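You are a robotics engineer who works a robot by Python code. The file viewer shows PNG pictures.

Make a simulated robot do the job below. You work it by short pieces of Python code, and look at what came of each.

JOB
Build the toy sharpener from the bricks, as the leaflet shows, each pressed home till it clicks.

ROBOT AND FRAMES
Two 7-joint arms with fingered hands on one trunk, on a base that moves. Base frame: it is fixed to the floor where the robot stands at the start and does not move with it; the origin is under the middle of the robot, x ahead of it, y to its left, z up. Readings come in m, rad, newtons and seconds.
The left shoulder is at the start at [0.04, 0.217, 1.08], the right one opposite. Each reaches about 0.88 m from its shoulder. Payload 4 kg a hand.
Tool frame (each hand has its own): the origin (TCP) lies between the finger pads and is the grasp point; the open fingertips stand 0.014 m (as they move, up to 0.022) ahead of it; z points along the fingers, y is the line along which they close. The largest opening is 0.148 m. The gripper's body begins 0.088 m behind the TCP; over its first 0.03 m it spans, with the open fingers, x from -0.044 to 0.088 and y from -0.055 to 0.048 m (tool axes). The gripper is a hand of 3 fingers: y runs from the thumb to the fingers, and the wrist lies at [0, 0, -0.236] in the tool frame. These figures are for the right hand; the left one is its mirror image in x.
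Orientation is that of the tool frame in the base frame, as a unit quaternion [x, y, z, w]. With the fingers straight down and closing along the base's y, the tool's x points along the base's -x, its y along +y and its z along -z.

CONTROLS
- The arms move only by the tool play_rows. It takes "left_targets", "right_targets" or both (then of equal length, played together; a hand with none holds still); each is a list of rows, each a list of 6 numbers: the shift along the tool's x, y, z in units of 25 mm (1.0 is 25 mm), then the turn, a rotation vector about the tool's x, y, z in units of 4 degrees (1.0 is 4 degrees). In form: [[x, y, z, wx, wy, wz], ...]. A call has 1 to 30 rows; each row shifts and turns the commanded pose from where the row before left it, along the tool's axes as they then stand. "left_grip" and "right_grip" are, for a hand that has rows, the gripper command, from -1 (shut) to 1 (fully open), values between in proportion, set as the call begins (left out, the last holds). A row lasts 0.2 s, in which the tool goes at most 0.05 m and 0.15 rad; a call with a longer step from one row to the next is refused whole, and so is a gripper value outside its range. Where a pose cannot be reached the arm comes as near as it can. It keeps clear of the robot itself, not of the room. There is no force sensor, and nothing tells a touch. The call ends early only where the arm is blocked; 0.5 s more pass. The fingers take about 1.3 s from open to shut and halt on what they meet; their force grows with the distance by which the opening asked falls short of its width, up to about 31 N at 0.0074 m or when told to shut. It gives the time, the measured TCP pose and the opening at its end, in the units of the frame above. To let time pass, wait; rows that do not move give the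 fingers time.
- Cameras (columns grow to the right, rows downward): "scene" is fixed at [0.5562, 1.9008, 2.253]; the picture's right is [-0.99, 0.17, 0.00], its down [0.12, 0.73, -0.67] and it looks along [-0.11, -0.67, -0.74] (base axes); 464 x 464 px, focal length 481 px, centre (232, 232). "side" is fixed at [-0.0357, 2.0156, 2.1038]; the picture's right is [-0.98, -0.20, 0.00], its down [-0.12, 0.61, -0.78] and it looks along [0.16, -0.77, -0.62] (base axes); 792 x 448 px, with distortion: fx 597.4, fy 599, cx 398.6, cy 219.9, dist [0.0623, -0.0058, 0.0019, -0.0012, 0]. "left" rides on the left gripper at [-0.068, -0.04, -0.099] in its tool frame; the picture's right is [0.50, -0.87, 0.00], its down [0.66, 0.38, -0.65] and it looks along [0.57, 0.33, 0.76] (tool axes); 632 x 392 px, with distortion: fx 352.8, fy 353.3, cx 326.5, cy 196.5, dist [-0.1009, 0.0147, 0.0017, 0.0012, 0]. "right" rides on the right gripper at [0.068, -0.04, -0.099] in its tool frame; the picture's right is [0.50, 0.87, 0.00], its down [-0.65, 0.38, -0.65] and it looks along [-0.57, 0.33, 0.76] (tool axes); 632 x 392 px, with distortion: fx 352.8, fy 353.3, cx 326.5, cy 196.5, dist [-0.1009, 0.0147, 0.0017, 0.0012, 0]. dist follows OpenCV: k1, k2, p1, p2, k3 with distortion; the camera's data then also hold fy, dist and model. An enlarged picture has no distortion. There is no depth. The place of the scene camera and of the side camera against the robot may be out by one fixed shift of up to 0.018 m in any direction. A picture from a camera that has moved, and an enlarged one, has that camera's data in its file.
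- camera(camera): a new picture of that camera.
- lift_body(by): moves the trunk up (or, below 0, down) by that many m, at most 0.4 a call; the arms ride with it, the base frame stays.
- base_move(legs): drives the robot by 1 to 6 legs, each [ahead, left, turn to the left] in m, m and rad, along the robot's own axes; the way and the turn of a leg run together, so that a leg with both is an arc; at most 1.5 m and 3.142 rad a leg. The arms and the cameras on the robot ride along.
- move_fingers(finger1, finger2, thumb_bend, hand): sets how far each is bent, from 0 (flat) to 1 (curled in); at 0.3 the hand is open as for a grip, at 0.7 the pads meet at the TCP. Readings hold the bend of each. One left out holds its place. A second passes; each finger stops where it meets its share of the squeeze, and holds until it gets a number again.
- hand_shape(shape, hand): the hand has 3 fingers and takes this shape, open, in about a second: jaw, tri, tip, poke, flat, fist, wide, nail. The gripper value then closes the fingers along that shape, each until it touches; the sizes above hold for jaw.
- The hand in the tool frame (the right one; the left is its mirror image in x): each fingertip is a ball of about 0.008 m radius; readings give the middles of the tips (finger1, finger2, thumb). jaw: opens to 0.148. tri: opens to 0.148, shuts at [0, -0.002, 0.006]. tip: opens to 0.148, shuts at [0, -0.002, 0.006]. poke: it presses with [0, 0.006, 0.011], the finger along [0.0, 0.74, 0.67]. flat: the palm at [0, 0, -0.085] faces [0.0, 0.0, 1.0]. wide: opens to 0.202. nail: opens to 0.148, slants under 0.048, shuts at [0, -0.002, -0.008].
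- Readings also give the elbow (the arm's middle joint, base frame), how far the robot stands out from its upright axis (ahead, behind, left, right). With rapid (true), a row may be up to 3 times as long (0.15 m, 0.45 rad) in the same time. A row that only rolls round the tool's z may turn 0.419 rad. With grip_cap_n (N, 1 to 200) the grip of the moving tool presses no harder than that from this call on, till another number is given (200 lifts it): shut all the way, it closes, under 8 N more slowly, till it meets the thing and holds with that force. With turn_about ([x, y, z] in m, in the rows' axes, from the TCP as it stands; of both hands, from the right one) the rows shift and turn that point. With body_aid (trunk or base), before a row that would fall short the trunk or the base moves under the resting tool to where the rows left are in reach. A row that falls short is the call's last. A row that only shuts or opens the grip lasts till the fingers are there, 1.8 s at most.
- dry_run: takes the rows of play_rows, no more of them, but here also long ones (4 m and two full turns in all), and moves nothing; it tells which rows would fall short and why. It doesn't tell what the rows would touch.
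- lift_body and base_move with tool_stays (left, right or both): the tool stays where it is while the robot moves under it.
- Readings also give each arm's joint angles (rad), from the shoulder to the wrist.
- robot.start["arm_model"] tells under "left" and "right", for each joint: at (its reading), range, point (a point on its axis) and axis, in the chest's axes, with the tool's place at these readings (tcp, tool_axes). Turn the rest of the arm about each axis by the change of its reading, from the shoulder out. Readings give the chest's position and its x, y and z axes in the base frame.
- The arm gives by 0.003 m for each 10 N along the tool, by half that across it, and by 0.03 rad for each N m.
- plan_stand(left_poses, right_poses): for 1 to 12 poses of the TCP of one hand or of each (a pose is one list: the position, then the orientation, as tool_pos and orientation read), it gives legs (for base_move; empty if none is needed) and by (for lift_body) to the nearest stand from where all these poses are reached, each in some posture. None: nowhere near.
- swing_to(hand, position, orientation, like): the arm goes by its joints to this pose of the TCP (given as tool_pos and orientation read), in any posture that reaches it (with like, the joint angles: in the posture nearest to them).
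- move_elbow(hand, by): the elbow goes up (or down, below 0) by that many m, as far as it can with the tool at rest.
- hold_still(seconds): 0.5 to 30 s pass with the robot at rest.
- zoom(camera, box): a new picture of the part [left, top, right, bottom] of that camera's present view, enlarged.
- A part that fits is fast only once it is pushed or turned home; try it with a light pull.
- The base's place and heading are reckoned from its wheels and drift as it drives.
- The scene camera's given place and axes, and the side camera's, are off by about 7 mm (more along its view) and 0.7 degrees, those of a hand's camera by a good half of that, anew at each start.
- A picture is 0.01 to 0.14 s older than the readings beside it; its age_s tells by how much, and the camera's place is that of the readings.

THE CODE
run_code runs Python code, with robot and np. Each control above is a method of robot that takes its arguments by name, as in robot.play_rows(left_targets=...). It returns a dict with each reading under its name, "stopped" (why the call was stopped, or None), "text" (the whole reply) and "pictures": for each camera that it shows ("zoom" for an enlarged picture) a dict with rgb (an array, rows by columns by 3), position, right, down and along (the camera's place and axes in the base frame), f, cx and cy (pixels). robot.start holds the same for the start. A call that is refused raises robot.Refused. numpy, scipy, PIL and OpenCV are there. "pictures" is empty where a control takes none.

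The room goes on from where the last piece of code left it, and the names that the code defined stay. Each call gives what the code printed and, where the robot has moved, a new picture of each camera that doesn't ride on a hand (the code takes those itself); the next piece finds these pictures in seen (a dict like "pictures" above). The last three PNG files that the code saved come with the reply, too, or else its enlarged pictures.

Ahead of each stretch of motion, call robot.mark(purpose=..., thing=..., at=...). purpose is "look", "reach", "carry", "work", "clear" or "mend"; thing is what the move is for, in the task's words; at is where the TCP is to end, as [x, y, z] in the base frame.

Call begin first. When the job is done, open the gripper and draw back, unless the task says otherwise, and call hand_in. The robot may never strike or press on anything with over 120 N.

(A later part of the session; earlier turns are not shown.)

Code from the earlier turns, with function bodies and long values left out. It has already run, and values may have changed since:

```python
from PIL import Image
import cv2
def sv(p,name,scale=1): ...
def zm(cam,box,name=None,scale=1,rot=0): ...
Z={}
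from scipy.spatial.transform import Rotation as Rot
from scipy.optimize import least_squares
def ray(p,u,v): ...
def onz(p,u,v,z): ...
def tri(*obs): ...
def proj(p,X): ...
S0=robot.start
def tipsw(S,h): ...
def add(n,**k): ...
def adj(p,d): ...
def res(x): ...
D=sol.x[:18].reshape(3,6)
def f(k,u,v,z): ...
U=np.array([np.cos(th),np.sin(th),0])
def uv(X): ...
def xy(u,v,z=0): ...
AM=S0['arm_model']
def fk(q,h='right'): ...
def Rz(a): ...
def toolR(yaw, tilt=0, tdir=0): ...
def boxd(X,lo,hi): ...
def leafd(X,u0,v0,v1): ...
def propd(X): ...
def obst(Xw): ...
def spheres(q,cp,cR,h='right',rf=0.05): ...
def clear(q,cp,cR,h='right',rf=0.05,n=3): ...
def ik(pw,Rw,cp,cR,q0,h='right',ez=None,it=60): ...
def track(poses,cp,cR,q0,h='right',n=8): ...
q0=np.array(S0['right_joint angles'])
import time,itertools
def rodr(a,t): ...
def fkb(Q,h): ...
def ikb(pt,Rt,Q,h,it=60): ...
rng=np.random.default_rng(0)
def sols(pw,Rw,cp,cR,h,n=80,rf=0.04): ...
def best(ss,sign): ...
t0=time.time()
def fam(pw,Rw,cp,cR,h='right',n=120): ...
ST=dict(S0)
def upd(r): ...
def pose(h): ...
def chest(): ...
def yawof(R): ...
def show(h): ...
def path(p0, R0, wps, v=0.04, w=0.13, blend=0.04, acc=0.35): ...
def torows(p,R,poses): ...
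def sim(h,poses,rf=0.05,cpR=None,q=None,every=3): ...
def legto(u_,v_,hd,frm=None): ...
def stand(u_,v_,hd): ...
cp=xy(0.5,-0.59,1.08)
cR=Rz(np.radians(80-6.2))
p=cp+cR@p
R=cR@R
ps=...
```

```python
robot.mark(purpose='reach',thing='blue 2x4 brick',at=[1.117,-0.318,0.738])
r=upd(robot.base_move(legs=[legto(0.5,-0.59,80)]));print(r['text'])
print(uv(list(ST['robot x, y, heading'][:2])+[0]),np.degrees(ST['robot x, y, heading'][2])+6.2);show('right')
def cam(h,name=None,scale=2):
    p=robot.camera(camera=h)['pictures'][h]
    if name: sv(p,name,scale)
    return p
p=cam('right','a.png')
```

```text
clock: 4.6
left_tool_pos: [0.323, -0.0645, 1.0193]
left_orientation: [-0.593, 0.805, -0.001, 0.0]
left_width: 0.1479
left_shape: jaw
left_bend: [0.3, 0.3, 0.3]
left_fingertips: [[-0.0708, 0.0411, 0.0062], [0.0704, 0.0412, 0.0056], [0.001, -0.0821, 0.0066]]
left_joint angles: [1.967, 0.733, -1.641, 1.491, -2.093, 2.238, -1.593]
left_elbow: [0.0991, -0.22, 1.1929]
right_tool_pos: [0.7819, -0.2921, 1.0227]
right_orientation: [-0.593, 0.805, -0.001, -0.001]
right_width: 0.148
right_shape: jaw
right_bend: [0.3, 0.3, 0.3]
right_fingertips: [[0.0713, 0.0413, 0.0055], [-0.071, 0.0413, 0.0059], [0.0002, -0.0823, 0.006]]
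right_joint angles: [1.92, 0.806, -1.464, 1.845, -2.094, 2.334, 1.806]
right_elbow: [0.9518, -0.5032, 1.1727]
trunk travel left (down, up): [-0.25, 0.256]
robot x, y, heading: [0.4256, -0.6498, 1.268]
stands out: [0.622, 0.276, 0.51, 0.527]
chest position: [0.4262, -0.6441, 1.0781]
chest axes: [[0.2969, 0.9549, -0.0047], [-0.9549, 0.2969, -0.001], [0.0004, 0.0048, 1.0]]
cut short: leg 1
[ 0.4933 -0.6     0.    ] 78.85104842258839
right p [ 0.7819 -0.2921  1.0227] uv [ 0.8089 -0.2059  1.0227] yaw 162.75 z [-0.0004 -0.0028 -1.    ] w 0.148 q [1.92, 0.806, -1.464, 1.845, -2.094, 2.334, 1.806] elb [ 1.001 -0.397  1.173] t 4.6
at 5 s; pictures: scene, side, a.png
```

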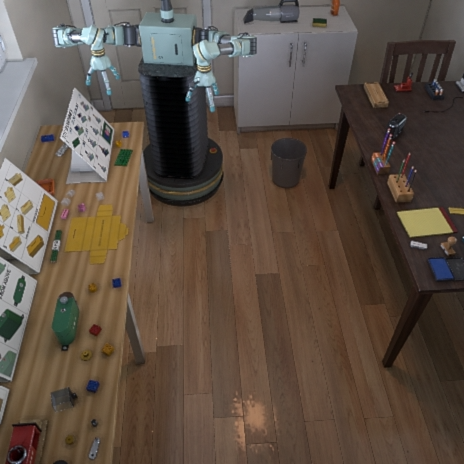

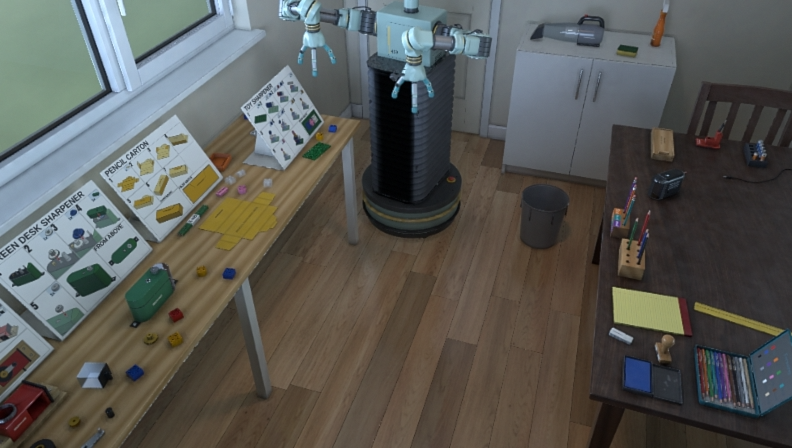

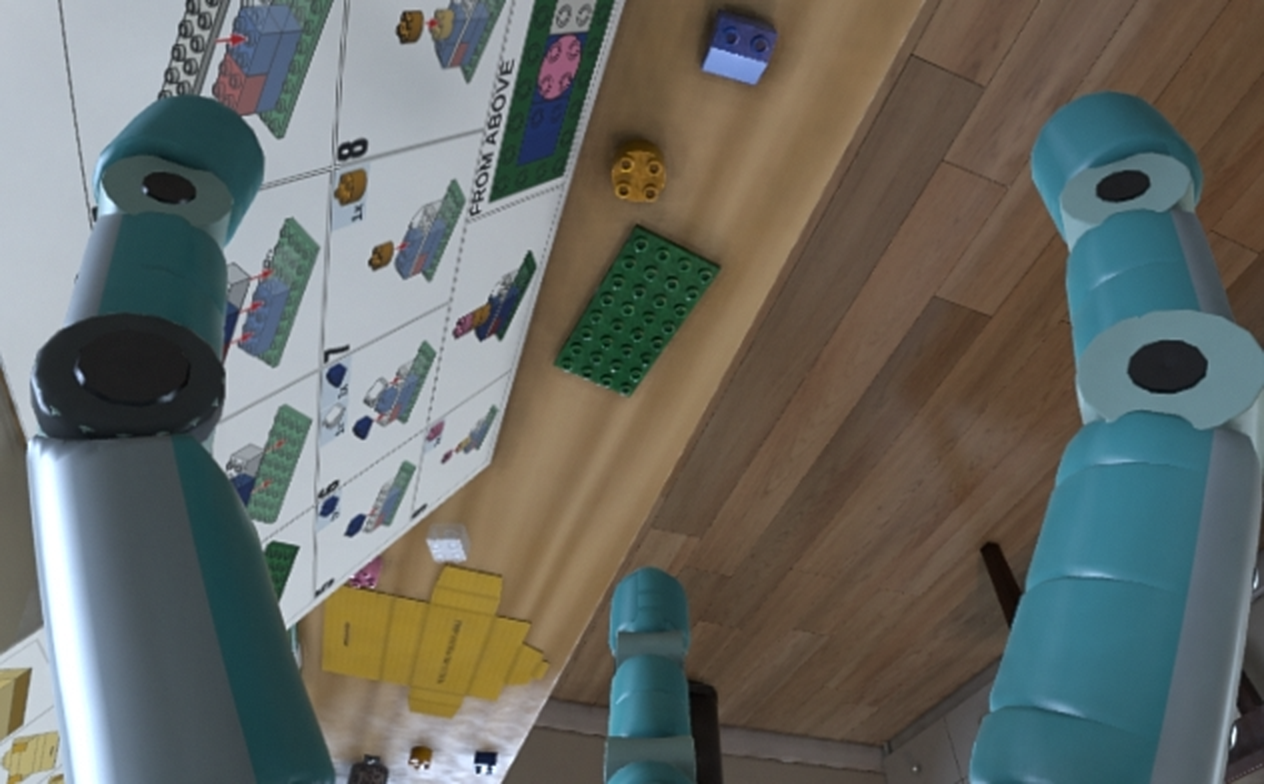

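```python
from scipy.ndimage import map_coordinates,gaussian_filter
def camRp(p): 
    R=np.stack([p['right'],p['down'],p['along']],1);u_,_,vt=np.linalg.svd(R);return u_@vt,np.array(p['position'],float)
# nominal mounts
MNT={}
for h,sx in(('right',1),('left',-1)):
    Rc,pc=camRp(S0['pictures'][h]);Rt=Rot.from_quat(S0[h+'_orientation']).as_matrix();print(h,Rt.T@(pc-S0[h+'_tool_pos']),(Rt.T@Rc).T)
    MNT[h]=(Rt.T@Rc,Rt.T@(pc-S0[h+'_tool_pos']))
HE={'right':np.zeros(6),'left':np.zeros(6)}   # correction in the camera's own axes
Rc,_=camRp(S0['pictures']['right']);HE['right']=np.r_[Rc.T@D[2,:3],Rc.T@D[2,3:]]
def cor(p,h,he=None):
    he=HE[h] if he is None else he;R,c=camRp(p);q=dict(p);q['position']=c+R@he[:3];R=R@Rot.from_rotvec(he[3:]).as_matrix()
    q['right'],q['down'],q['along']=R.T;return q
G=dict(hw=0.0159,H=0.0192,PT=0.0064,SR=0.0047,Sr=0.0031,SH=0.0045)
def seg(a,b,n=None,kind='e'):
    a=np.array(a,float);b=np.array(b,float);L=np.linalg.norm(b-a);n=n or max(3,int(L/0.0012));t=(np.arange(n)+0.5)/n*0.92+0.04
    return a+(b-a)*t[:,None],np.tile((b-a)/L,(n,1)),[kind]*n
def circ(c,r,n=20,kind='c'):
    a=np.arange(n)*2*np.pi/n;return np.array(c)+r*np.stack([np.cos(a),np.sin(a),0*a],1),np.stack([-np.sin(a),np.cos(a),0*a],1),[kind]*n
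def model(kind,nx=2,ny=2,g=None):
    # origin at the middle of the underside, z up; slope: low edge toward -y
    g=g or G;H=g['PT'] if kind=='plate' else g['H'];a=nx*0.008-0.008*2+g['hw'];b=ny*0.008-0.016+g['hw'];E=[]
    st=[((i-(nx-1)/2)*0.016,(j-(ny-1)/2)*0.016) for i in range(nx) for j in range(ny) if not(kind=='slope' and j==0)]
    for x,y in st: E+=[circ((x,y,H+g['SH']),g['Sr'],16,'hole'),circ((x,y,H+g['SH']),g['SR'],20,'stud')]
    pl=[]
    if kind=='round':
        E+=[circ((0,0,H),a,70,'top'),circ((0,0,0),a,70,'bot')]
        pl=[(np.cos(t),np.sin(t),0,a) for t in np.arange(48)*np.pi/24]
    elif kind=='slope':
        L=g.get('lip',0.0045);pr=[(-b,0),(b,0),(b,H),(g.get('sy',0.0),H),(-b,L)]
        for i,(y,z) in enumerate(pr):
            y2,z2=pr[(i+1)%5];E.append(seg((-a,y,z),(a,y,z),kind='bot' if z==0 else 'top'))
            for s in(-a,a):E.append(seg((s,y,z),(s,y2,z2),kind='bot' if z==z2==0 else('vert' if y==y2 else 'top')))
        n=np.array([0,-(H-L),b+g.get('sy',0.0)]);n/=np.linalg.norm(n);pl=[(1,0,0,a),(-1,0,0,a),(0,1,0,b),(0,-1,0,b),(*n,n@[0,-b,L])]
    else:
        cs=[(-a,-b),(a,-b),(a,b),(-a,b)]
        for i in range(4):
            E+=[seg((*cs[i],H),(*cs[(i+1)%4],H),kind='top'),seg((*cs[i],0),(*cs[(i+1)%4],0),kind='bot'),seg((*cs[i],0),(*cs[i],H),kind='vert')]
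        pl=[(1,0,0,a),(-1,0,0,a),(0,1,0,b),(0,-1,0,b)]
    pl+=[(0,0,1,H),(0,0,-1,0)]
    return dict(X=np.vstack([e[0] for e in E]),T=np.vstack([e[1] for e in E]),K=np.array(sum([e[2] for e in E],[])),pl=np.array(pl,float),st=np.array(st),H=H,kind=kind,ab=(a,b))
def hidden(m,Xo,co,eps=0.0002):
    d=co-Xo;n=m['pl'][:,:3];w=m['pl'][:,3]-eps;num=w-Xo@n.T;den=d@n.T
    with np.errstate(all='ignore'): t=num/den
    lo=np.where(den<0,t,-1e9).max(1);hi=np.where(den>0,t,1e9).min(1);hid=(np.maximum(lo,0)<np.minimum(hi,1))
    for s in m['st']:
        o=Xo[:,:2]-s;A=(d[:,:2]**2).sum(1);B=(o*d[:,:2]).sum(1);Cq=(o**2).sum(1)-(G['SR']+0.0001)**2;disc=B*B-A*Cq;sq=np.sqrt(np.maximum(disc,0))
        t0=np.maximum((-B-sq)/A,(m['H']-Xo[:,2])/d[:,2]);t1=np.minimum((-B+sq)/A,(m['H']+G['SH']-0.0002-Xo[:,2])/d[:,2])
        hid|=(disc>0)&(np.maximum(t0,0)<t1)
    return hid
def visible(m,ps,p,occ=(),clearbrick=False):
    c=np.array(p['position']);t,R=ps;Xw=t+m['X']@R.T;vis=np.ones(len(Xw),bool)
    if not clearbrick: vis&=~hidden(m,m['X'],R.T@(c-t))
    for m2,(t2,R2) in occ: vis&=~hidden(m2,(Xw-t2)@R2,R2.T@(c-t2),-0.0006)
    return vis
def prep(p,sig=1.0):
    if p.get('_s')!=sig:
        im=np.array(p['rgb']).astype(np.float32);p['_im']=gaussian_filter(np.sqrt(im+4)*16,(sig,sig,0));p['_s']=sig
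        r,g_,b=[gaussian_filter(im[...,i],1.5) for i in range(3)]
        teal=(g_>1.25*r+4)&(b>1.25*r+4)&(np.abs(g_-b)<0.22*b+3)
        teal=cv2.morphologyEx(teal.astype(np.uint8),cv2.MORPH_OPEN,np.ones((7,7),np.uint8));p['_m']=cv2.dilate(teal,np.ones((11,11),np.uint8))>0
    return p['_im']
def search(p,Xw,Tw,rng_,thr=1.5):
    im=prep(p);u0=proj(p,Xw);tt=proj(p,Xw+Tw*1e-4)-u0;tt/=np.linalg.norm(tt,axis=1,keepdims=True)+1e-12;n=np.stack([-tt[:,1],tt[:,0]],1)
    s=np.arange(-rng_-1,rng_+1.01,0.5);prof=0
    for o in(-1.5,0,1.5):
        Q=u0[:,None]+n[:,None]*s[None,:,None]+tt[:,None]*o-0.5
        prof=prof+np.stack([map_coordinates(im[...,c],[Q[...,1],Q[...,0]],order=1,mode='nearest') for c in range(3)],-1)/3
    g=np.linalg.norm(prof[:,2:]-prof[:,:-2],axis=-1);s=s[1:-1]
    pk=(g[:,1:-1]>=g[:,:-2])&(g[:,1:-1]>=g[:,2:]);sc_=np.where(pk,np.sqrt(g[:,1:-1])*np.exp(-0.5*(s[1:-1]/(0.8*rng_))**2),0);i=sc_.argmax(1)+1;k=np.arange(len(i))
    a,b,c=g[k,i-1],g[k,i],g[k,i+1];off=s[i]+0.25*np.clip((a-c)/(a-2*b+c-1e-9),-1,1)
    Hh,W=im.shape[:2];ok=(sc_.max(1)>0)&(b>thr)&(u0[:,0]>3)&(u0[:,0]<W-3)&(u0[:,1]>3)&(u0[:,1]<Hh-3)
    ui=np.clip(u0.astype(int),0,[W-1,Hh-1]);ok&=~p['_m'][ui[:,1],ui[:,0]]
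    return u0+n*off[:,None],n,ok,b
def move_ps(ps,x):
    return ps[0]+x[:3],Rot.from_rotvec(x[3:6]).as_matrix()@ps[1]
def fit(m,ps,pics,dof=(0,1,2,5),rs=(10,6,4,3,2),occ=(),clearbrick=False,kinds=None,thr=1.5,verbose=True):
    dof=list(dof)
    for r_ in rs:
        dat=[]
        for p in pics:
            v=visible(m,ps,p,occ,clearbrick)
            if kinds: v&=np.isin(m['K'],kinds)
            X=m['X'][v];q,n,ok,b=search(p,ps[0]+X@ps[1].T,m['T'][v]@ps[1].T,r_,thr);dat.append((p,X[ok],q[ok],n[ok],np.minimum(1,b[ok]/6)**0.5,m['K'][v][ok]))
        def rr(y):
            x=np.zeros(6);x[dof]=y;x[:3]*=1e-3;x[3:]*=0.02;t,R=move_ps(ps,x)
            return np.concatenate([((proj(p,t+X@R.T)-q)*n).sum(1)*w for p,X,q,n,w,_ in dat]+[y*0.05])
        so=least_squares(rr,np.zeros(len(dof)),loss='cauchy',f_scale=max(0.6,r_/4));x=np.zeros(6);x[dof]=so.x;x[:3]*=1e-3;x[3:]*=0.02;ps=move_ps(ps,x)
    e=np.abs(so.fun[:-len(dof)])
    if verbose: print('fit n=%d med=%.2f in=%.2f'%(len(e),np.median(e),(e<1).mean()),pstr(ps))
    fit.dat=dat;fit.score=(e<1).sum()
    return ps
def pstr(ps):
    t,R=ps;return 'p=%s yaw=%.2f tilt=(%.2f,%.2f)'%(np.round(t*1000,2),yawof(R),np.degrees(R[0,2]),np.degrees(R[1,2]))
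def objps(x,y,z,yaw): return np.array([x,y,z],float),Rz(np.radians(yaw-90))   # yaw = direction of the object's y
def coarse(m,ps,p,rad=40,occ=(),clearbrick=False,yaws=(0,),kinds=None):
    # 2D shift search with oriented gradients
    im=prep(p);gy,gx=np.gradient(gaussian_filter(im,(1,1,0)),axis=(0,1));best_=None
    for dy in yaws:
        q=(ps[0],Rz(np.radians(dy))@ps[1]);v=visible(m,q,p,occ,clearbrick)
        if kinds: v&=np.isin(m['K'],kinds)
        Xw=q[0]+m['X'][v]@q[1].T;u0=proj(p,Xw);tt=proj(p,Xw+m['T'][v]@q[1].T*1e-4)-u0;ang=np.arctan2(tt[:,0],-tt[:,1])%np.pi;bi=np.round(ang/np.pi*12).astype(int)%12
        if best_ is None:
            Ms=[np.pad(np.minimum(np.linalg.norm(gx*np.cos(k*np.pi/12)+gy*np.sin(k*np.pi/12),axis=-1),5)*~p['_m'],rad+1) for k in range(12)]
        S=np.zeros((2*rad+1,2*rad+1));Hh,W=im.shape[:2]
        for (a,b),k in zip(np.floor(u0).astype(int),bi):
            if 0<=a<W and 0<=b<Hh: S+=Ms[k][b+1:b+2*rad+2,a+1:a+2*rad+2]
        j,i=np.unravel_index(S.argmax(),S.shape)
        if best_ is None or S.max()>best_[0]: best_=(S.max(),i-rad,j-rad,q)
    _,i,j,q=best_;c=q[0]+q[1]@[0,0,m['H']];u=proj(p,c)[0];return q[0]+onz(p,u[0]+i,u[1]+j,c[2])-c,q[1]
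def draw(p,items,name,scale=2,gain=1.0,crop=None):
    im=cv2.resize(np.clip(np.array(p['rgb']).astype(np.float32)*gain,0,255).astype(np.uint8),None,fx=scale,fy=scale,interpolation=cv2.INTER_CUBIC)
    for it in items:
        m,ps=it[:2];col=it[2] if len(it)>2 else(255,255,0);v=visible(m,ps,p,it[3] if len(it)>3 else())
        for a,b in proj(p,ps[0]+m['X'][v]@ps[1].T)*scale-0.5: cv2.circle(im,(int(round(a*8)),int(round(b*8))),8,col,-1,cv2.LINE_AA,3)
    if crop: im=im[int(crop[1]*scale):int(crop[3]*scale),int(crop[0]*scale):int(crop[2]*scale)]
    if name: Image.fromarray(im).save(name)
    return im
def hz(h,X,size,full=None):
    # enlarged picture of a hand camera round the point(s) X, size = height of the field in m
    full=full or cor(cam(h),h);X=np.array(X,float);u=proj(full,X)[0];d=np.linalg.norm(X-full['position']);hh=max(392/6,min(392,size/d*353))/2;ww=hh*632/392
    a=np.clip(u[0],ww,632-ww);b=np.clip(u[1],hh,392-hh);raw=zm(h,[a-ww,b-hh,a+ww,b+hh]);q=cor(raw,h);q['raw']={k:v for k,v in raw.items() if k!='rgb'};q['hand']=h;return q
MP=model('plate',4,8)
PL=objps(0.7512,-0.0945,0.712,74.2)
pz=hz('right',PL[0],0.15)
ps=coarse(MP,PL,pz,60,yaws=(-1,0,1));print(pstr(ps));ps=fit(MP,ps,[pz],rs=(5,4,3,2));ps6=fit(MP,ps,[pz],dof=range(6),rs=(3,2,2))
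draw(pz,[(MP,ps)],'a.png')
full=cor(cam('right'),'right');im=np.array(full['rgb']).astype(np.uint8).copy();im=cv2.resize(im,None,fx=2,fy=2)
for X in tipsw(ST,'right'):
    u=proj(full,X)[0]*2;cv2.circle(im,(int(u[0]),int(u[1])),int(2*353*0.008/np.linalg.norm(X-full['position'])),(255,0,0),1)
Image.fromarray(im).save('b.png')
```

```text
right [ 0.0665 -0.0399 -0.0978] [[ 0.5031  0.8642 -0.0001]
 [-0.6534  0.3803 -0.6546]
 [-0.5657  0.3293  0.756 ]]
left [-0.0687 -0.0398 -0.0998] [[ 0.4994 -0.8664 -0.0017]
 [ 0.6564  0.3796 -0.6519]
 [ 0.5655  0.3244  0.7583]]
p=[749.51 -95.83 712.  ] yaw=73.20 tilt=(0.00,0.00)
fit n=1524 med=0.33 in=0.95 p=[749.82 -95.02 710.43] yaw=73.53 tilt=(0.00,0.00)
fit n=1526 med=0.28 in=0.94 p=[749.77 -94.52 709.78] yaw=73.42 tilt=(-0.18,-0.28)
at 5 s; pictures: a.png, b.png
```

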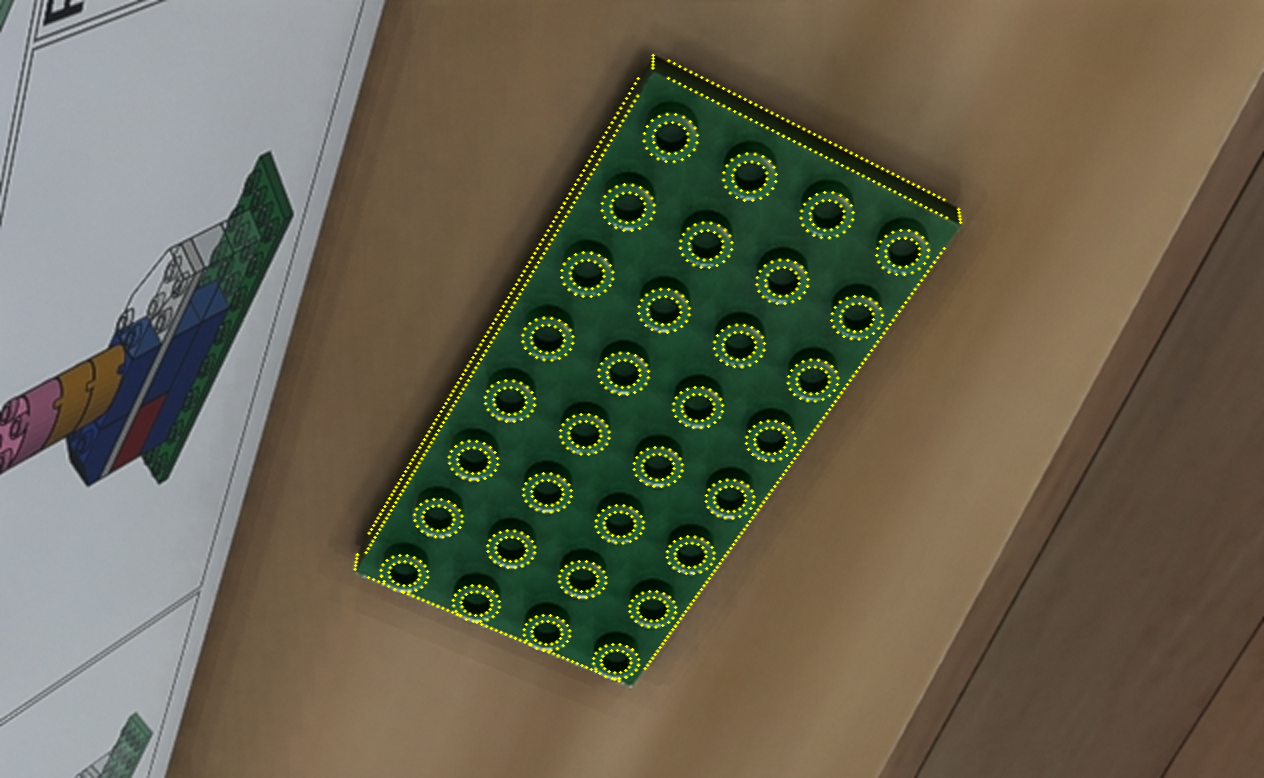

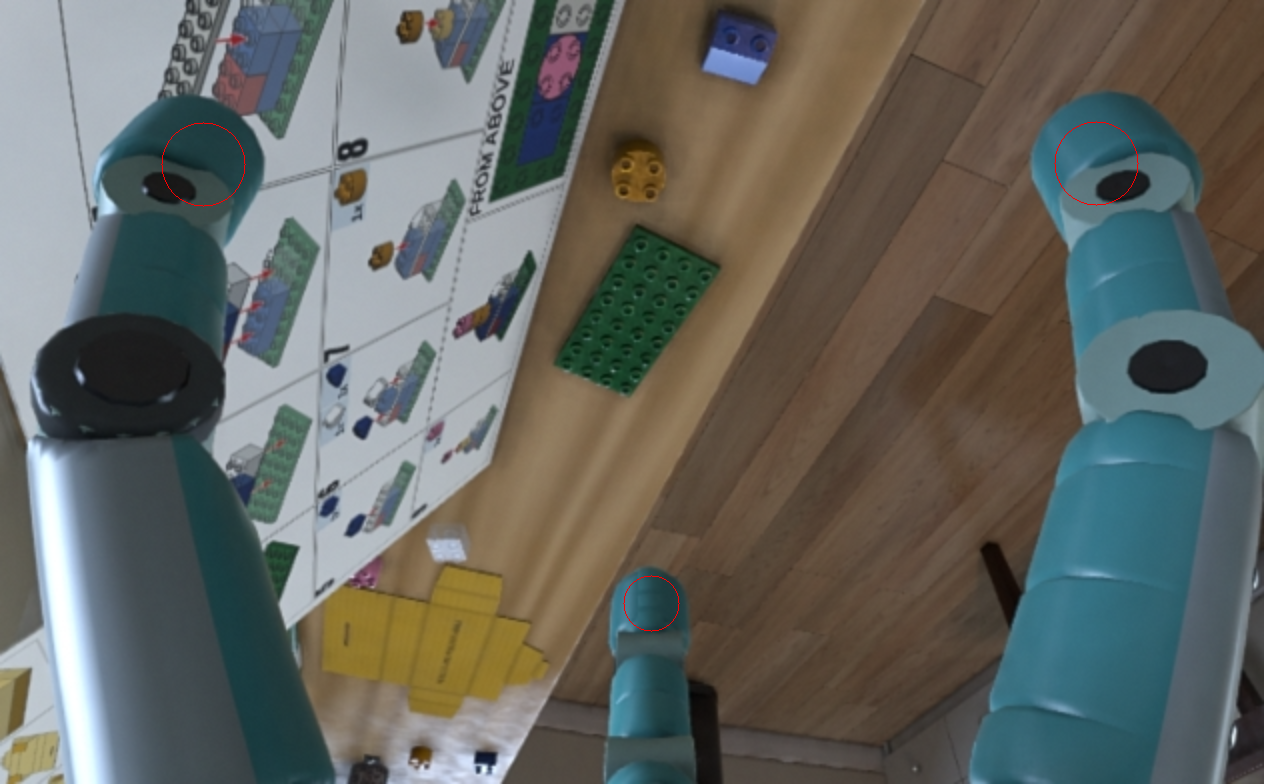

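```python
def gv(r): return float(np.clip(2*(r-0.008)/0.148*2-1,-1,1))   # gripper value for a tip radius
def go(h,wps,grip=None,dry=False,cap=None,chk=False,rf=0.045,quiet=False,**k):
    p,R=pose(h);ps=path(p,R,wps,**k);rows=torows(p,R,ps)
    if chk: sim(h,ps,rf)
    if dry:
        print(len(rows),'rows;',robot.dry_run(**{h+'_targets':rows[:30]})['text']);return
    for i in range(0,len(rows),30):
        a={h+'_targets':rows[i:i+30]}
        if grip is not None and i==0:a[h+'_grip']=grip
        if cap is not None:a['grip_cap_n']=cap
        r=upd(robot.play_rows(**a))
        ex=[l for l in r['text'].split('\n') if l.split(':')[0] not in S0]
        if ex:print(ex)
        if r['stopped']:break
    if not quiet: show(h);print('  err',((pose(h)[0]-wps[-1][0])*1000).round(2),np.degrees(Rot.from_matrix(pose(h)[1]@wps[-1][1].T).as_rotvec()).round(2),'rows',len(rows))
    return r
W=[(xy(0.95,-0.24,1.045),toolR(263)),(xy(1.085,-0.215,1.04),toolR(363.7))]
go('right',W,dry=True,w=0.145,acc=0.5)
r=go('right',W,grip=gv(0.040),w=0.145,acc=0.5)
print(ST['right_fingertips'],ST['right_bend'],ST['chest position'])
p=cam('right','a.png')
```

```text
26 rows; every row is in reach
right fingertips at the last pose, as now bent (base frame): [[1.093, -0.259, 1.036], [1.102, -0.4, 1.036], [0.975, -0.337, 1.036]]
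["right joints allow a turn about the tool's z of: [5.934, -0.349]"]
right p [ 1.0564 -0.3325  1.0417] uv [ 1.0861 -0.2165  1.0417] yaw 3.89 z [-0.0027 -0.0029 -1.    ] w 0.0643 q [2.36, 0.979, -2.251, 1.192, -1.937, 2.145, -2.587] elb [ 1.03  -0.488  1.226] t 11.2
  err [ 0.97 -1.58  1.7 ] [-0.17  0.16  0.19] rows 26
[[0.0336, 0.02, 0.0057], [-0.0345, 0.0197, 0.0057], [0.0, -0.0398, 0.0061]] [0.53, 0.53, 0.53] [0.428, -0.6442, 1.0792]
at 11 s; pictures: scene, side, a.png
```

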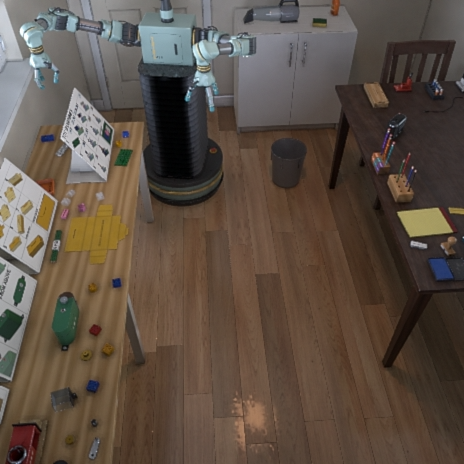

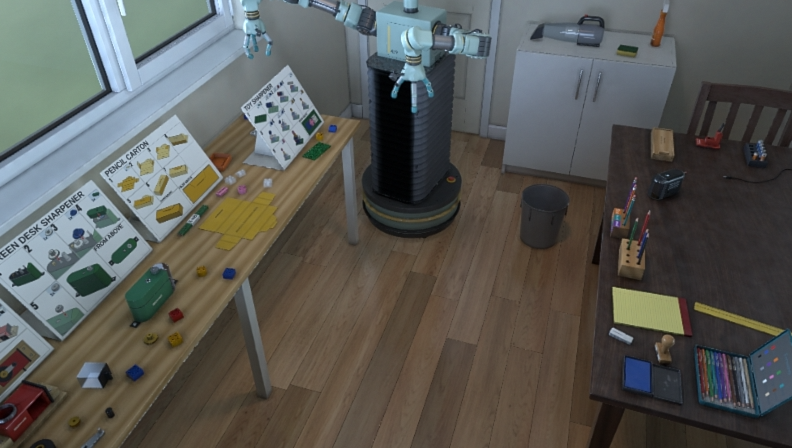

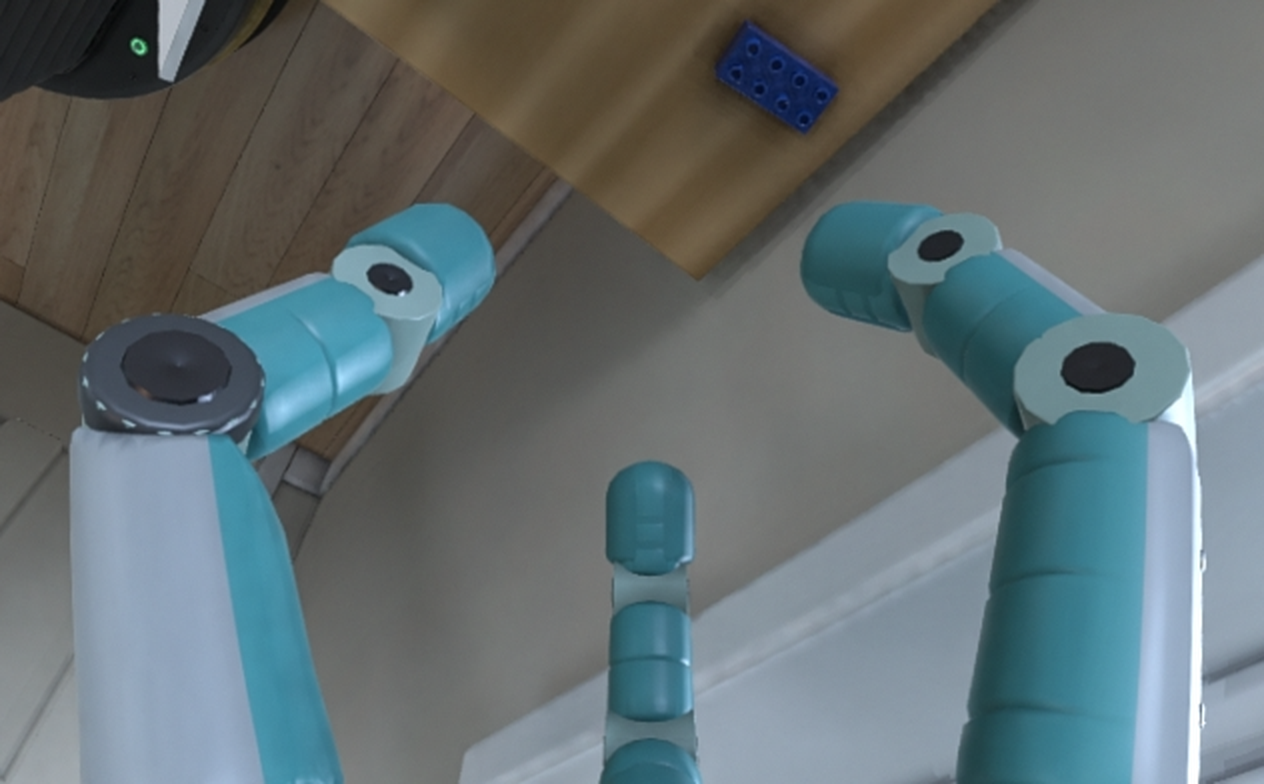

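```python
M24=model('brick',2,4)
B=objps(1.1393,-0.3181,0.711,3.7)
pz=hz('right',B[0]+[0,0,0.01],0.10)
ps=coarse(M24,B,pz,50,yaws=(-2,0,2));B=fit(M24,ps,[pz],rs=(5,4,3,2));print(uv(B[0]))
draw(pz,[(M24,B)],'a.png',gain=1.5)
full=cor(cam('right'),'right')
for z in(1.02,1.025,1.03): print('sill top edge',z,[uv(onz(full,a/2,b/2,z)).round(3) for a,b in[(470,750),(700,622),(1010,430),(1262,258)]])
print('table back',uv(onz(full,698/2,280/2,0.711)),uv(onz(full,995/2,2,0.711)))
Z['x']=zm('scene',[5,10,125,130],'b.png',2)
```

```text
fit n=569 med=0.32 in=0.89 p=[1139.99 -323.87  710.22] yaw=2.57 tilt=(0.00,0.00)
[ 1.1683 -0.1989  0.7102]
sill top edge 1.02 [array([ 1.171, -0.434,  1.02 ]), array([ 1.175, -0.294,  1.02 ]), array([ 1.175, -0.183,  1.02 ]), array([ 1.174, -0.12 ,  1.02 ])]
sill top edge 1.025 [array([ 1.165, -0.423,  1.025]), array([ 1.169, -0.288,  1.025]), array([ 1.169, -0.182,  1.025]), array([ 1.168, -0.121,  1.025])]
sill top edge 1.03 [array([ 1.159, -0.411,  1.03 ]), array([ 1.163, -0.282,  1.03 ]), array([ 1.163, -0.181,  1.03 ]), array([ 1.162, -0.123,  1.03 ])]
table back [ 1.2305 -0.3336  0.711 ] [ 1.2344 -0.0872  0.711 ]
at 11 s; pictures: a.png, b.png
```

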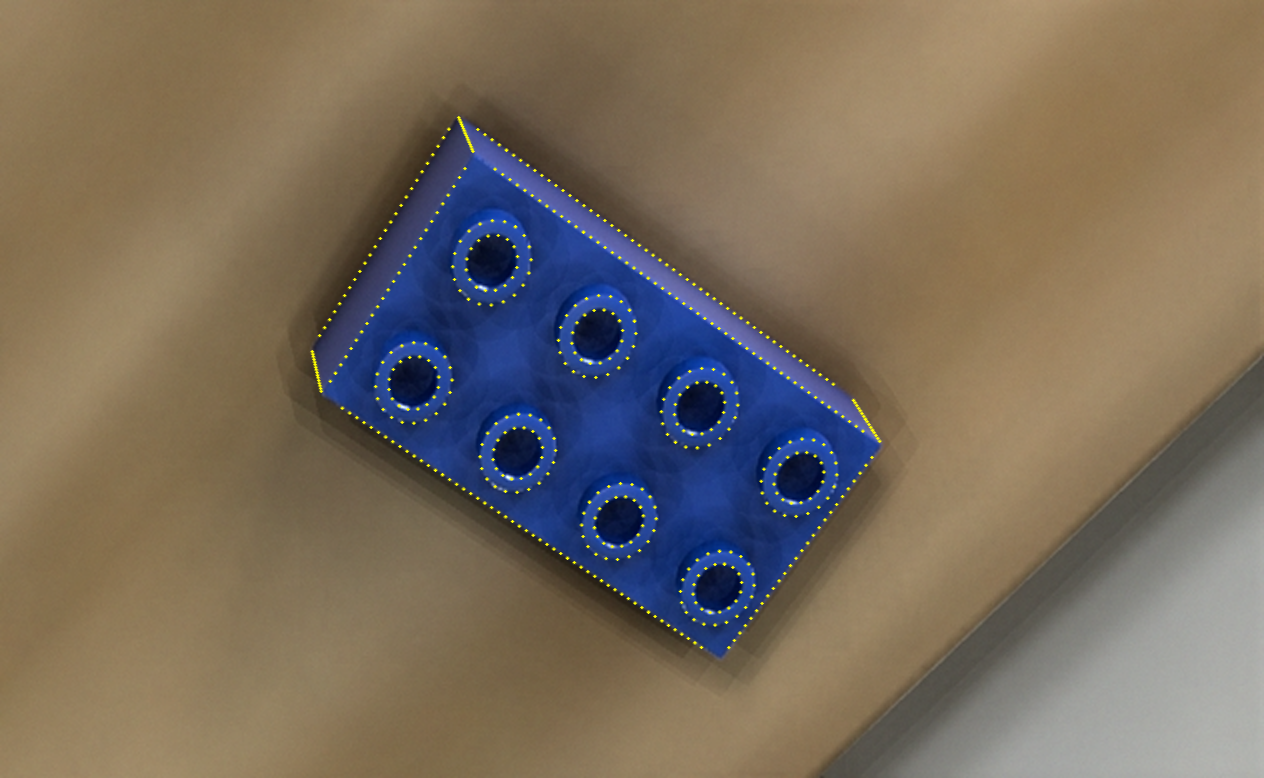

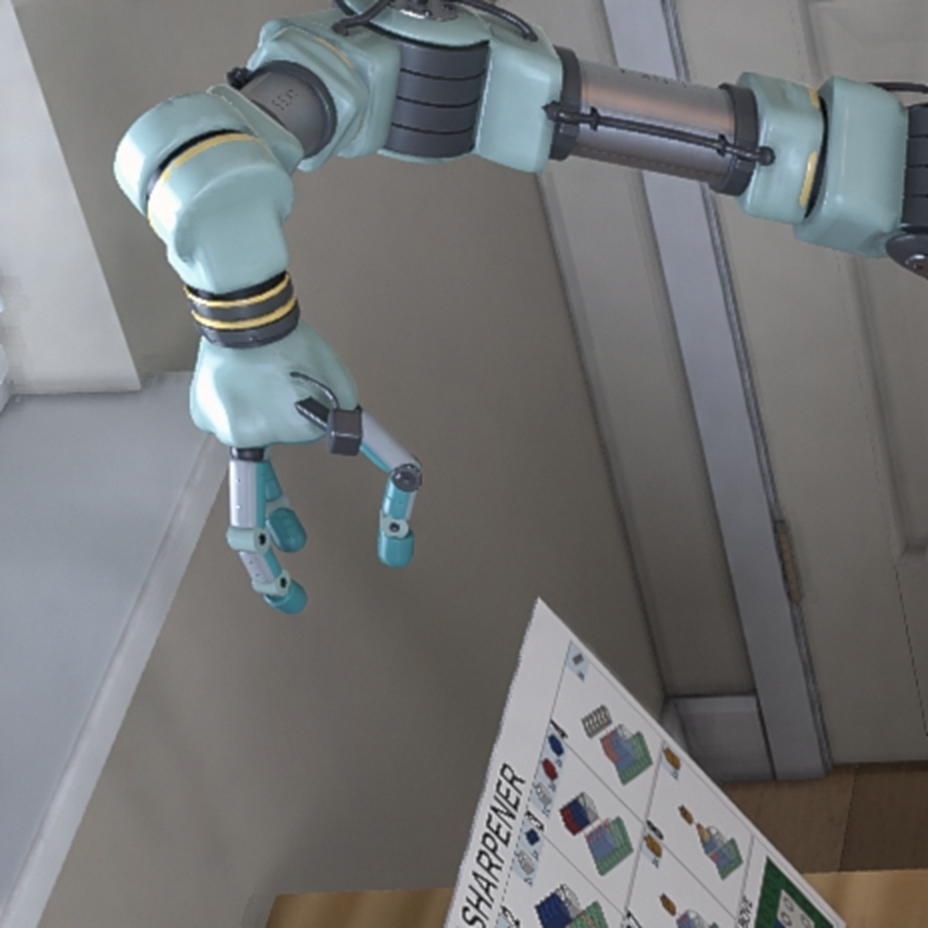

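```python
px=adj(Z['x'],D[0]);cp,cR=chest();q=np.array(ST['right_joint angles']);p_,R_,pts,axs=fk(q)
print(uv(cp+cR@p_),uv(pose('right')[0]))
im=cv2.resize(np.array(px['rgb']).astype(np.uint8),None,fx=2,fy=2,interpolation=cv2.INTER_CUBIC)
X,r_,nm=spheres(q,cp,cR,'right',0.04)
for x,rr_,n_ in zip(X,r_,nm):
    u=proj(px,x)[0]*2;cv2.circle(im,(int(u[0]),int(u[1])),int(2*px['f']*rr_/np.linalg.norm(x-px['position'])),(255,0,0),1)
w=cp+cR@pts[5];a6=cR@axs[5];print('a6',uv(a6))
for t in(0,0.02,0.04,0.06):
    u=proj(px,w-a6*t)[0]*2;cv2.circle(im,(int(u[0]),int(u[1])),3,(0,0,255),-1)
Image.fromarray(im[:700]).save('a.png')
for tilt in(5,8):
    R=toolR(2.6,tilt,2.6);q2,e,el=ik(B[0]+np.array([-0.022,-0.001,0.02]),R,cp,cR,q);pp=fk(q2);print(q2.round(2),e,uv(cp+cR@pp[2][5]),uv(cR@pp[3][5]),uv(el))
```

```text
[ 1.0854 -0.2206  1.0447] [ 1.0861 -0.2165  1.0417]
a6 [-0.5793  0.6461 -0.4968]
[ 1.6   1.03 -2.08  1.09 -1.78  1.33 -2.25] 5.44232016074388e-09 [ 1.1262 -0.2053  0.9649] [-0.7033  0.4416 -0.557 ] [ 1.0487 -0.4519  1.0709]
[ 1.61  1.04 -2.09  1.16 -1.85  1.3  -2.16] 5.757887579544711e-09 [ 1.114  -0.2071  0.9635] [-0.71    0.3755 -0.5956] [ 1.0506 -0.4559  1.0737]
at 11 s; pictures: a.png
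```

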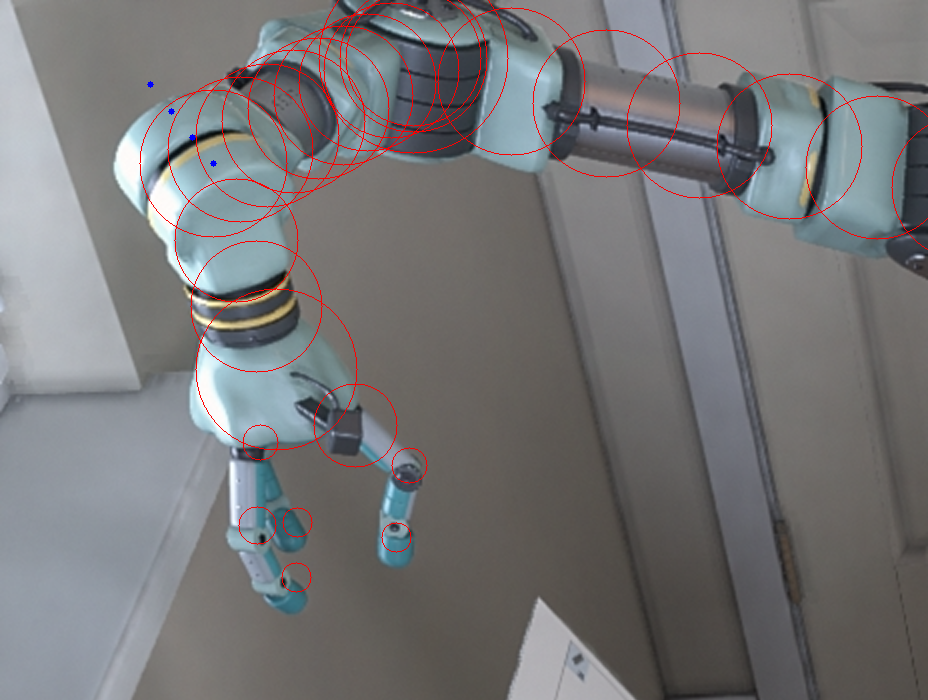

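```python
def spheres(q,cp,cR,h='right',rf=0.05):
    p,R,pts,axs=fk(q,h);W=lambda X:cp+X@cR.T;S=[]
    for t in np.linspace(0,1,7): S.append((pts[1]+(pts[3]-pts[1])*t,0.055,'upper'))
    S.append((pts[3],0.07,'elbow'))
    for t in np.linspace(0,1,9): S.append((pts[3]+(pts[5]-pts[3])*t,0.05,'fore'))
    a6=axs[5]*np.sign(axs[5]@R[:,2]);S.append((pts[5]-a6*0.02,0.052,'cap'))
    sx=1 if h=='right' else -1
    for z,r in[(-0.19,0.04),(-0.15,0.04),(-0.11,0.056)]: S.append((p+R@np.array([0,0,z]),r,'hand'))
    S.append((p+R@np.array([sx*0.075,-0.044,-0.106]),0.024,'cam'))
    for a in(30,150,270):
        d=np.array([np.cos(np.radians(a)),np.sin(np.radians(a)),0])
        S.append((p+R@(d*rf+[0,0,0.006]),0.012,'tip'));S.append((p+R@(d*(rf*0.4+0.05)+[0,0,-0.04]),0.014,'knuckle'))
    return W(np.array([s[0] for s in S])),np.array([s[1] for s in S]),[s[2] for s in S]
def grasp24(B):
    yw=yawof(B[1]);R=toolR(yw,5,yw);pin=B[0]+B[1]@[0,-0.006,0.0160]
    return pin-R@[0,0.0139,0.006],R
gp,gR=grasp24(B);print(uv(gp))
W=[(xy(1.095,-0.205,0.88),gR),(gp+[0,0,0.05]-U*0.022,gR)]
go('right',W+[(gp,gR)],dry=True,chk=True,rf=0.04)
```

```text
[ 1.1482 -0.202   0.731 ]
0 [ 1.087 -0.215  1.028] [ 2.32  0.98 -2.23  1.2  -1.93  2.1  -2.55] 0.0 [ 1.03 -0.49  1.22] [(0.06, 'sill', 'knuckle'), (0.071, 'leaf', 'tip')]
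3 [ 1.093 -0.208  0.921] [ 2.1   1.08 -2.16  1.37 -1.95  1.82 -2.28] 0.0 [ 1.05 -0.49  1.16] [(0.04, 'leaf', 'knuckle'), (0.051, 'sill', 'hand')]
6 [ 1.118 -0.203  0.806] [ 1.81  1.08 -2.11  1.29 -1.9   1.52 -2.19] 0.0 [ 1.06 -0.47  1.11] [(0.031, 'sill', 'cap'), (0.073, 'prop', 'knuckle')]
9 [ 1.148 -0.202  0.731] [ 1.59  1.03 -2.07  1.08 -1.79  1.33 -2.26] 0.0 [ 1.05 -0.45  1.07] [(0.001, 'sill', 'cap'), (0.053, 'wall', 'knuckle')]
worst (0.001, 'sill', 'cap', 9)
10 rows; every row is in reach
right fingertips at the last pose, as now bent (base frame): [[1.14, -0.288, 0.727], [1.143, -0.356, 0.727], [1.082, -0.325, 0.722]]
at 11 s; pictures: scene, side
```

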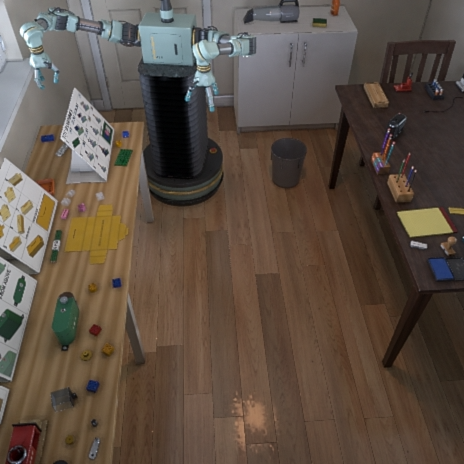

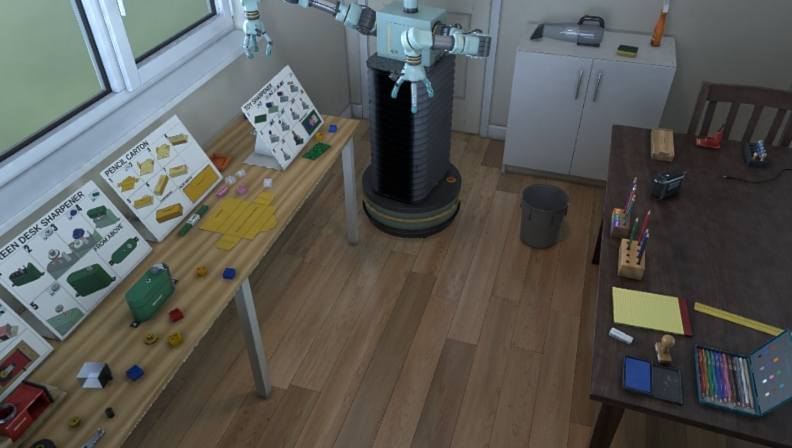

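```python
def grasp24(B):
    yw=yawof(B[1]);R=toolR(yw,7,yw);pin=B[0]+B[1]@[0,-0.008,0.0160]
    return pin-R@[0,0.0139,0.006],R
gp,gR=grasp24(B)
W=[(xy(1.10,-0.205,0.88),gR),(gp+[0,0,0.045]-U*0.020,gR)]
r=go('right',W)
print(clear(np.array(ST['right_joint angles']),*chest(),'right',0.04))
pz=hz('right',B[0]+[0,0,0.01],0.075)
ps=coarse(M24,B,pz,40,yaws=(-1,0,1));B2=fit(M24,ps,[pz],rs=(8,5,4,3,2));fit(M24,B2,[pz],dof=range(6),rs=(3,2))
draw(pz,[(M24,B2)],'a.png',gain=1.5);KEEP={'b24_pre':pz}
Z['x']=zm('scene',[0,45,100,145],'b.png',2)
```

```text
["right joints allow a turn about the tool's z of: [5.236, -0.873]"]
right p [ 1.099  -0.3192  0.7748] uv [ 1.127  -0.1986  0.7748] yaw 2.50 z [ 0.1254  0.0098 -0.9921] w 0.0643 q [1.737, 1.087, -2.087, 1.288, -1.93, 1.436, -2.129] elb [ 1.056 -0.476  1.097] t 13.4
  err [ 1.4   3.52 -0.68] [ 0.26 -0.21 -0.04] rows 9
[(0.029, 'sill', 'cap'), (0.07, 'prop', 'knuckle'), (0.075, 'leaf', 'fore')]
fit n=506 med=0.52 in=0.70 p=[1139.98 -326.2   711.68] yaw=2.56 tilt=(0.00,0.00)
fit n=506 med=0.40 in=0.74 p=[1140.19 -326.19  711.6 ] yaw=2.74 tilt=(-0.48,-0.26)
at 13 s; pictures: scene, side, a.png, b.png
```

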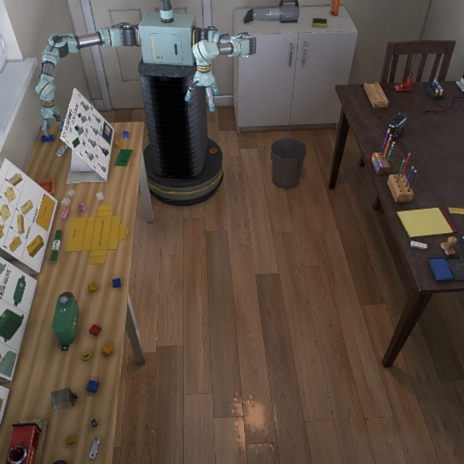

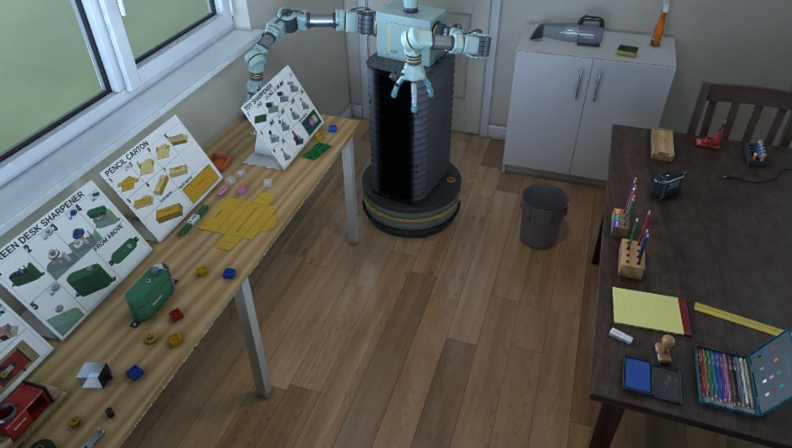

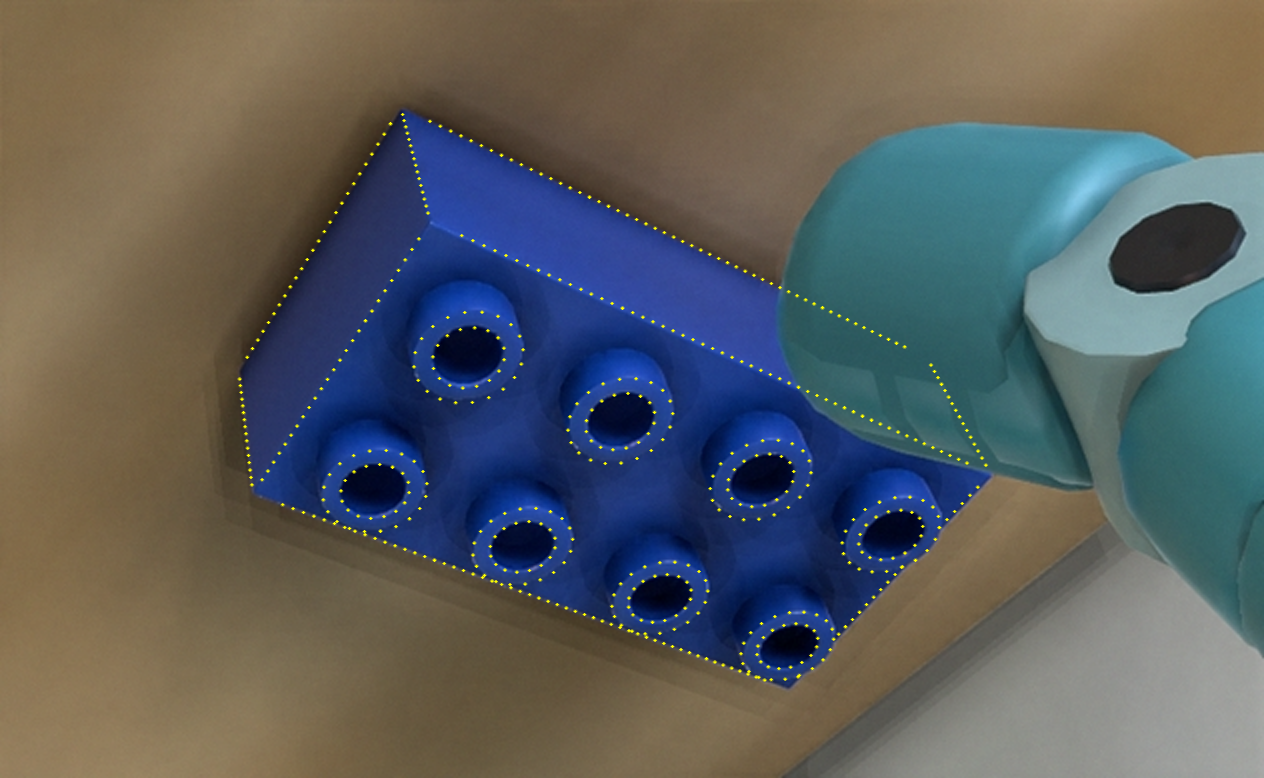

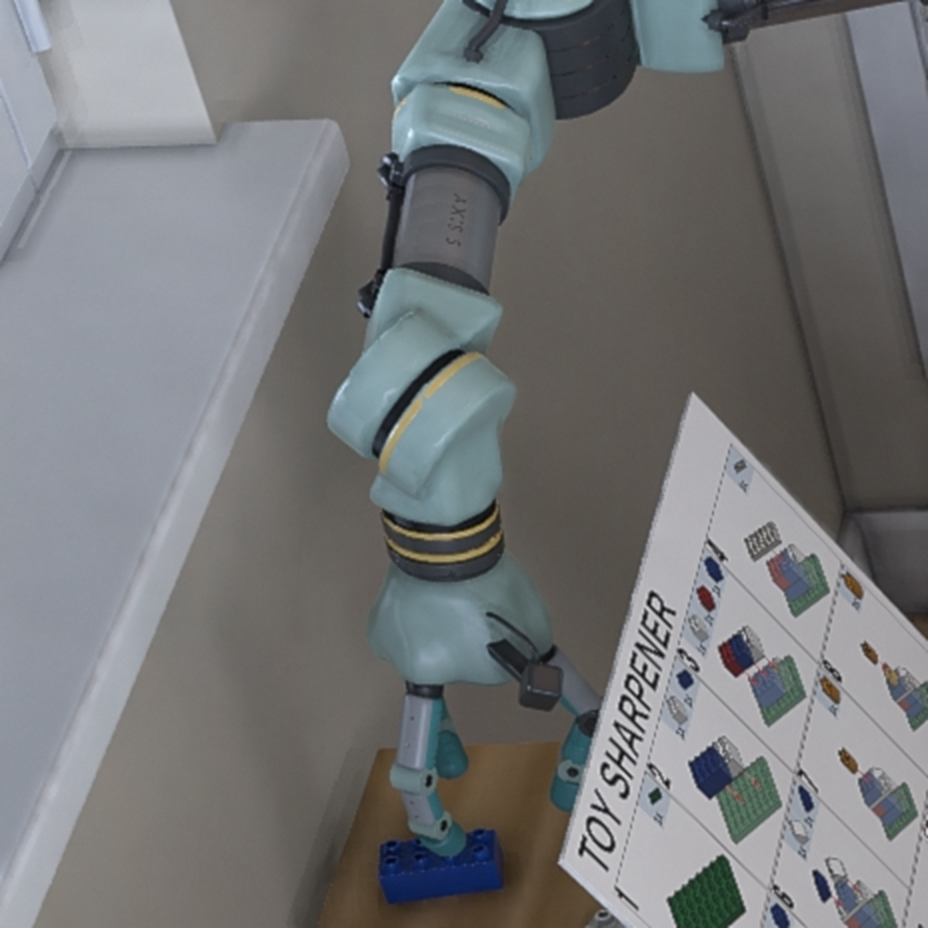

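```python
def calib(kind,nx,ny,ps,pics,keys,rs=(5,4,3,2),dof=range(6),occ=()):
    g=dict(G);dof=list(dof)
    for r_ in rs:
        m=model(kind,nx,ny,g);n0=len(m['X']);dat=[]
        dX=[]
        for k in keys:
            g2=dict(g);g2[k]+=1e-7;dX.append((model(kind,nx,ny,g2)['X']-m['X'])/1e-7)
        dX=np.array(dX)
        for p in pics:
            v=np.where(visible(m,ps,p,occ))[0];q,n,ok,b=search(p,ps[0]+m['X'][v]@ps[1].T,m['T'][v]@ps[1].T,r_);dat.append((p,v[ok],q[ok],n[ok],np.minimum(1,b[ok]/6)**0.5))
        def rr(y):
            x=np.zeros(6);x[dof]=y[:len(dof)];x[:3]*=1e-3;x[3:]*=0.02;t,R=move_ps(ps,x);X=m['X']+np.tensordot(y[len(dof):]*1e-3,dX,1)
            return np.concatenate([((proj(p,t+X[v]@R.T)-q)*n).sum(1)*w for p,v,q,n,w in dat]+[y*0.05])
        so=least_squares(rr,np.zeros(len(dof)+len(keys)),loss='cauchy',f_scale=max(0.6,r_/4));x=np.zeros(6);x[dof]=so.x[:len(dof)];x[:3]*=1e-3;x[3:]*=0.02;ps=move_ps(ps,x)
        for k,d in zip(keys,so.x[len(dof):]):g[k]+=d*1e-3
    e=np.abs(so.fun);print({k:round(g[k]*1000,2) for k in keys},'med %.2f in %.2f'%(np.median(e),(e<1).mean()),pstr(ps));return g,ps
g,ps=calib('brick',2,4,B2,[pz],['hw','H','SR','Sr','SH'])
g2,ps=calib('brick',2,4,B2,[pz],['hw','H','SR','Sr','SH'],dof=(0,1,2,5))
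p2=hz('right',B2[0]+B2[1]@[0,-0.016,0.015],0.03);draw(p2,[(model('brick',2,4,g2),ps)],'a.png',gain=2)
```

```text
{'hw': np.float64(15.74), 'H': np.float64(18.94), 'SR': np.float64(4.66), 'Sr': np.float64(2.88), 'SH': np.float64(4.1)} med 0.10 in 1.00 p=[1139.38 -325.49  713.01] yaw=2.62 tilt=(-0.25,-0.82)
{'hw': np.float64(15.51), 'H': np.float64(19.14), 'SR': np.float64(4.66), 'Sr': np.float64(2.88), 'SH': np.float64(4.13)} med 0.28 in 1.00 p=[1138.54 -325.02  714.03] yaw=2.41 tilt=(0.00,0.00)
at 13 s; pictures: a.png
```

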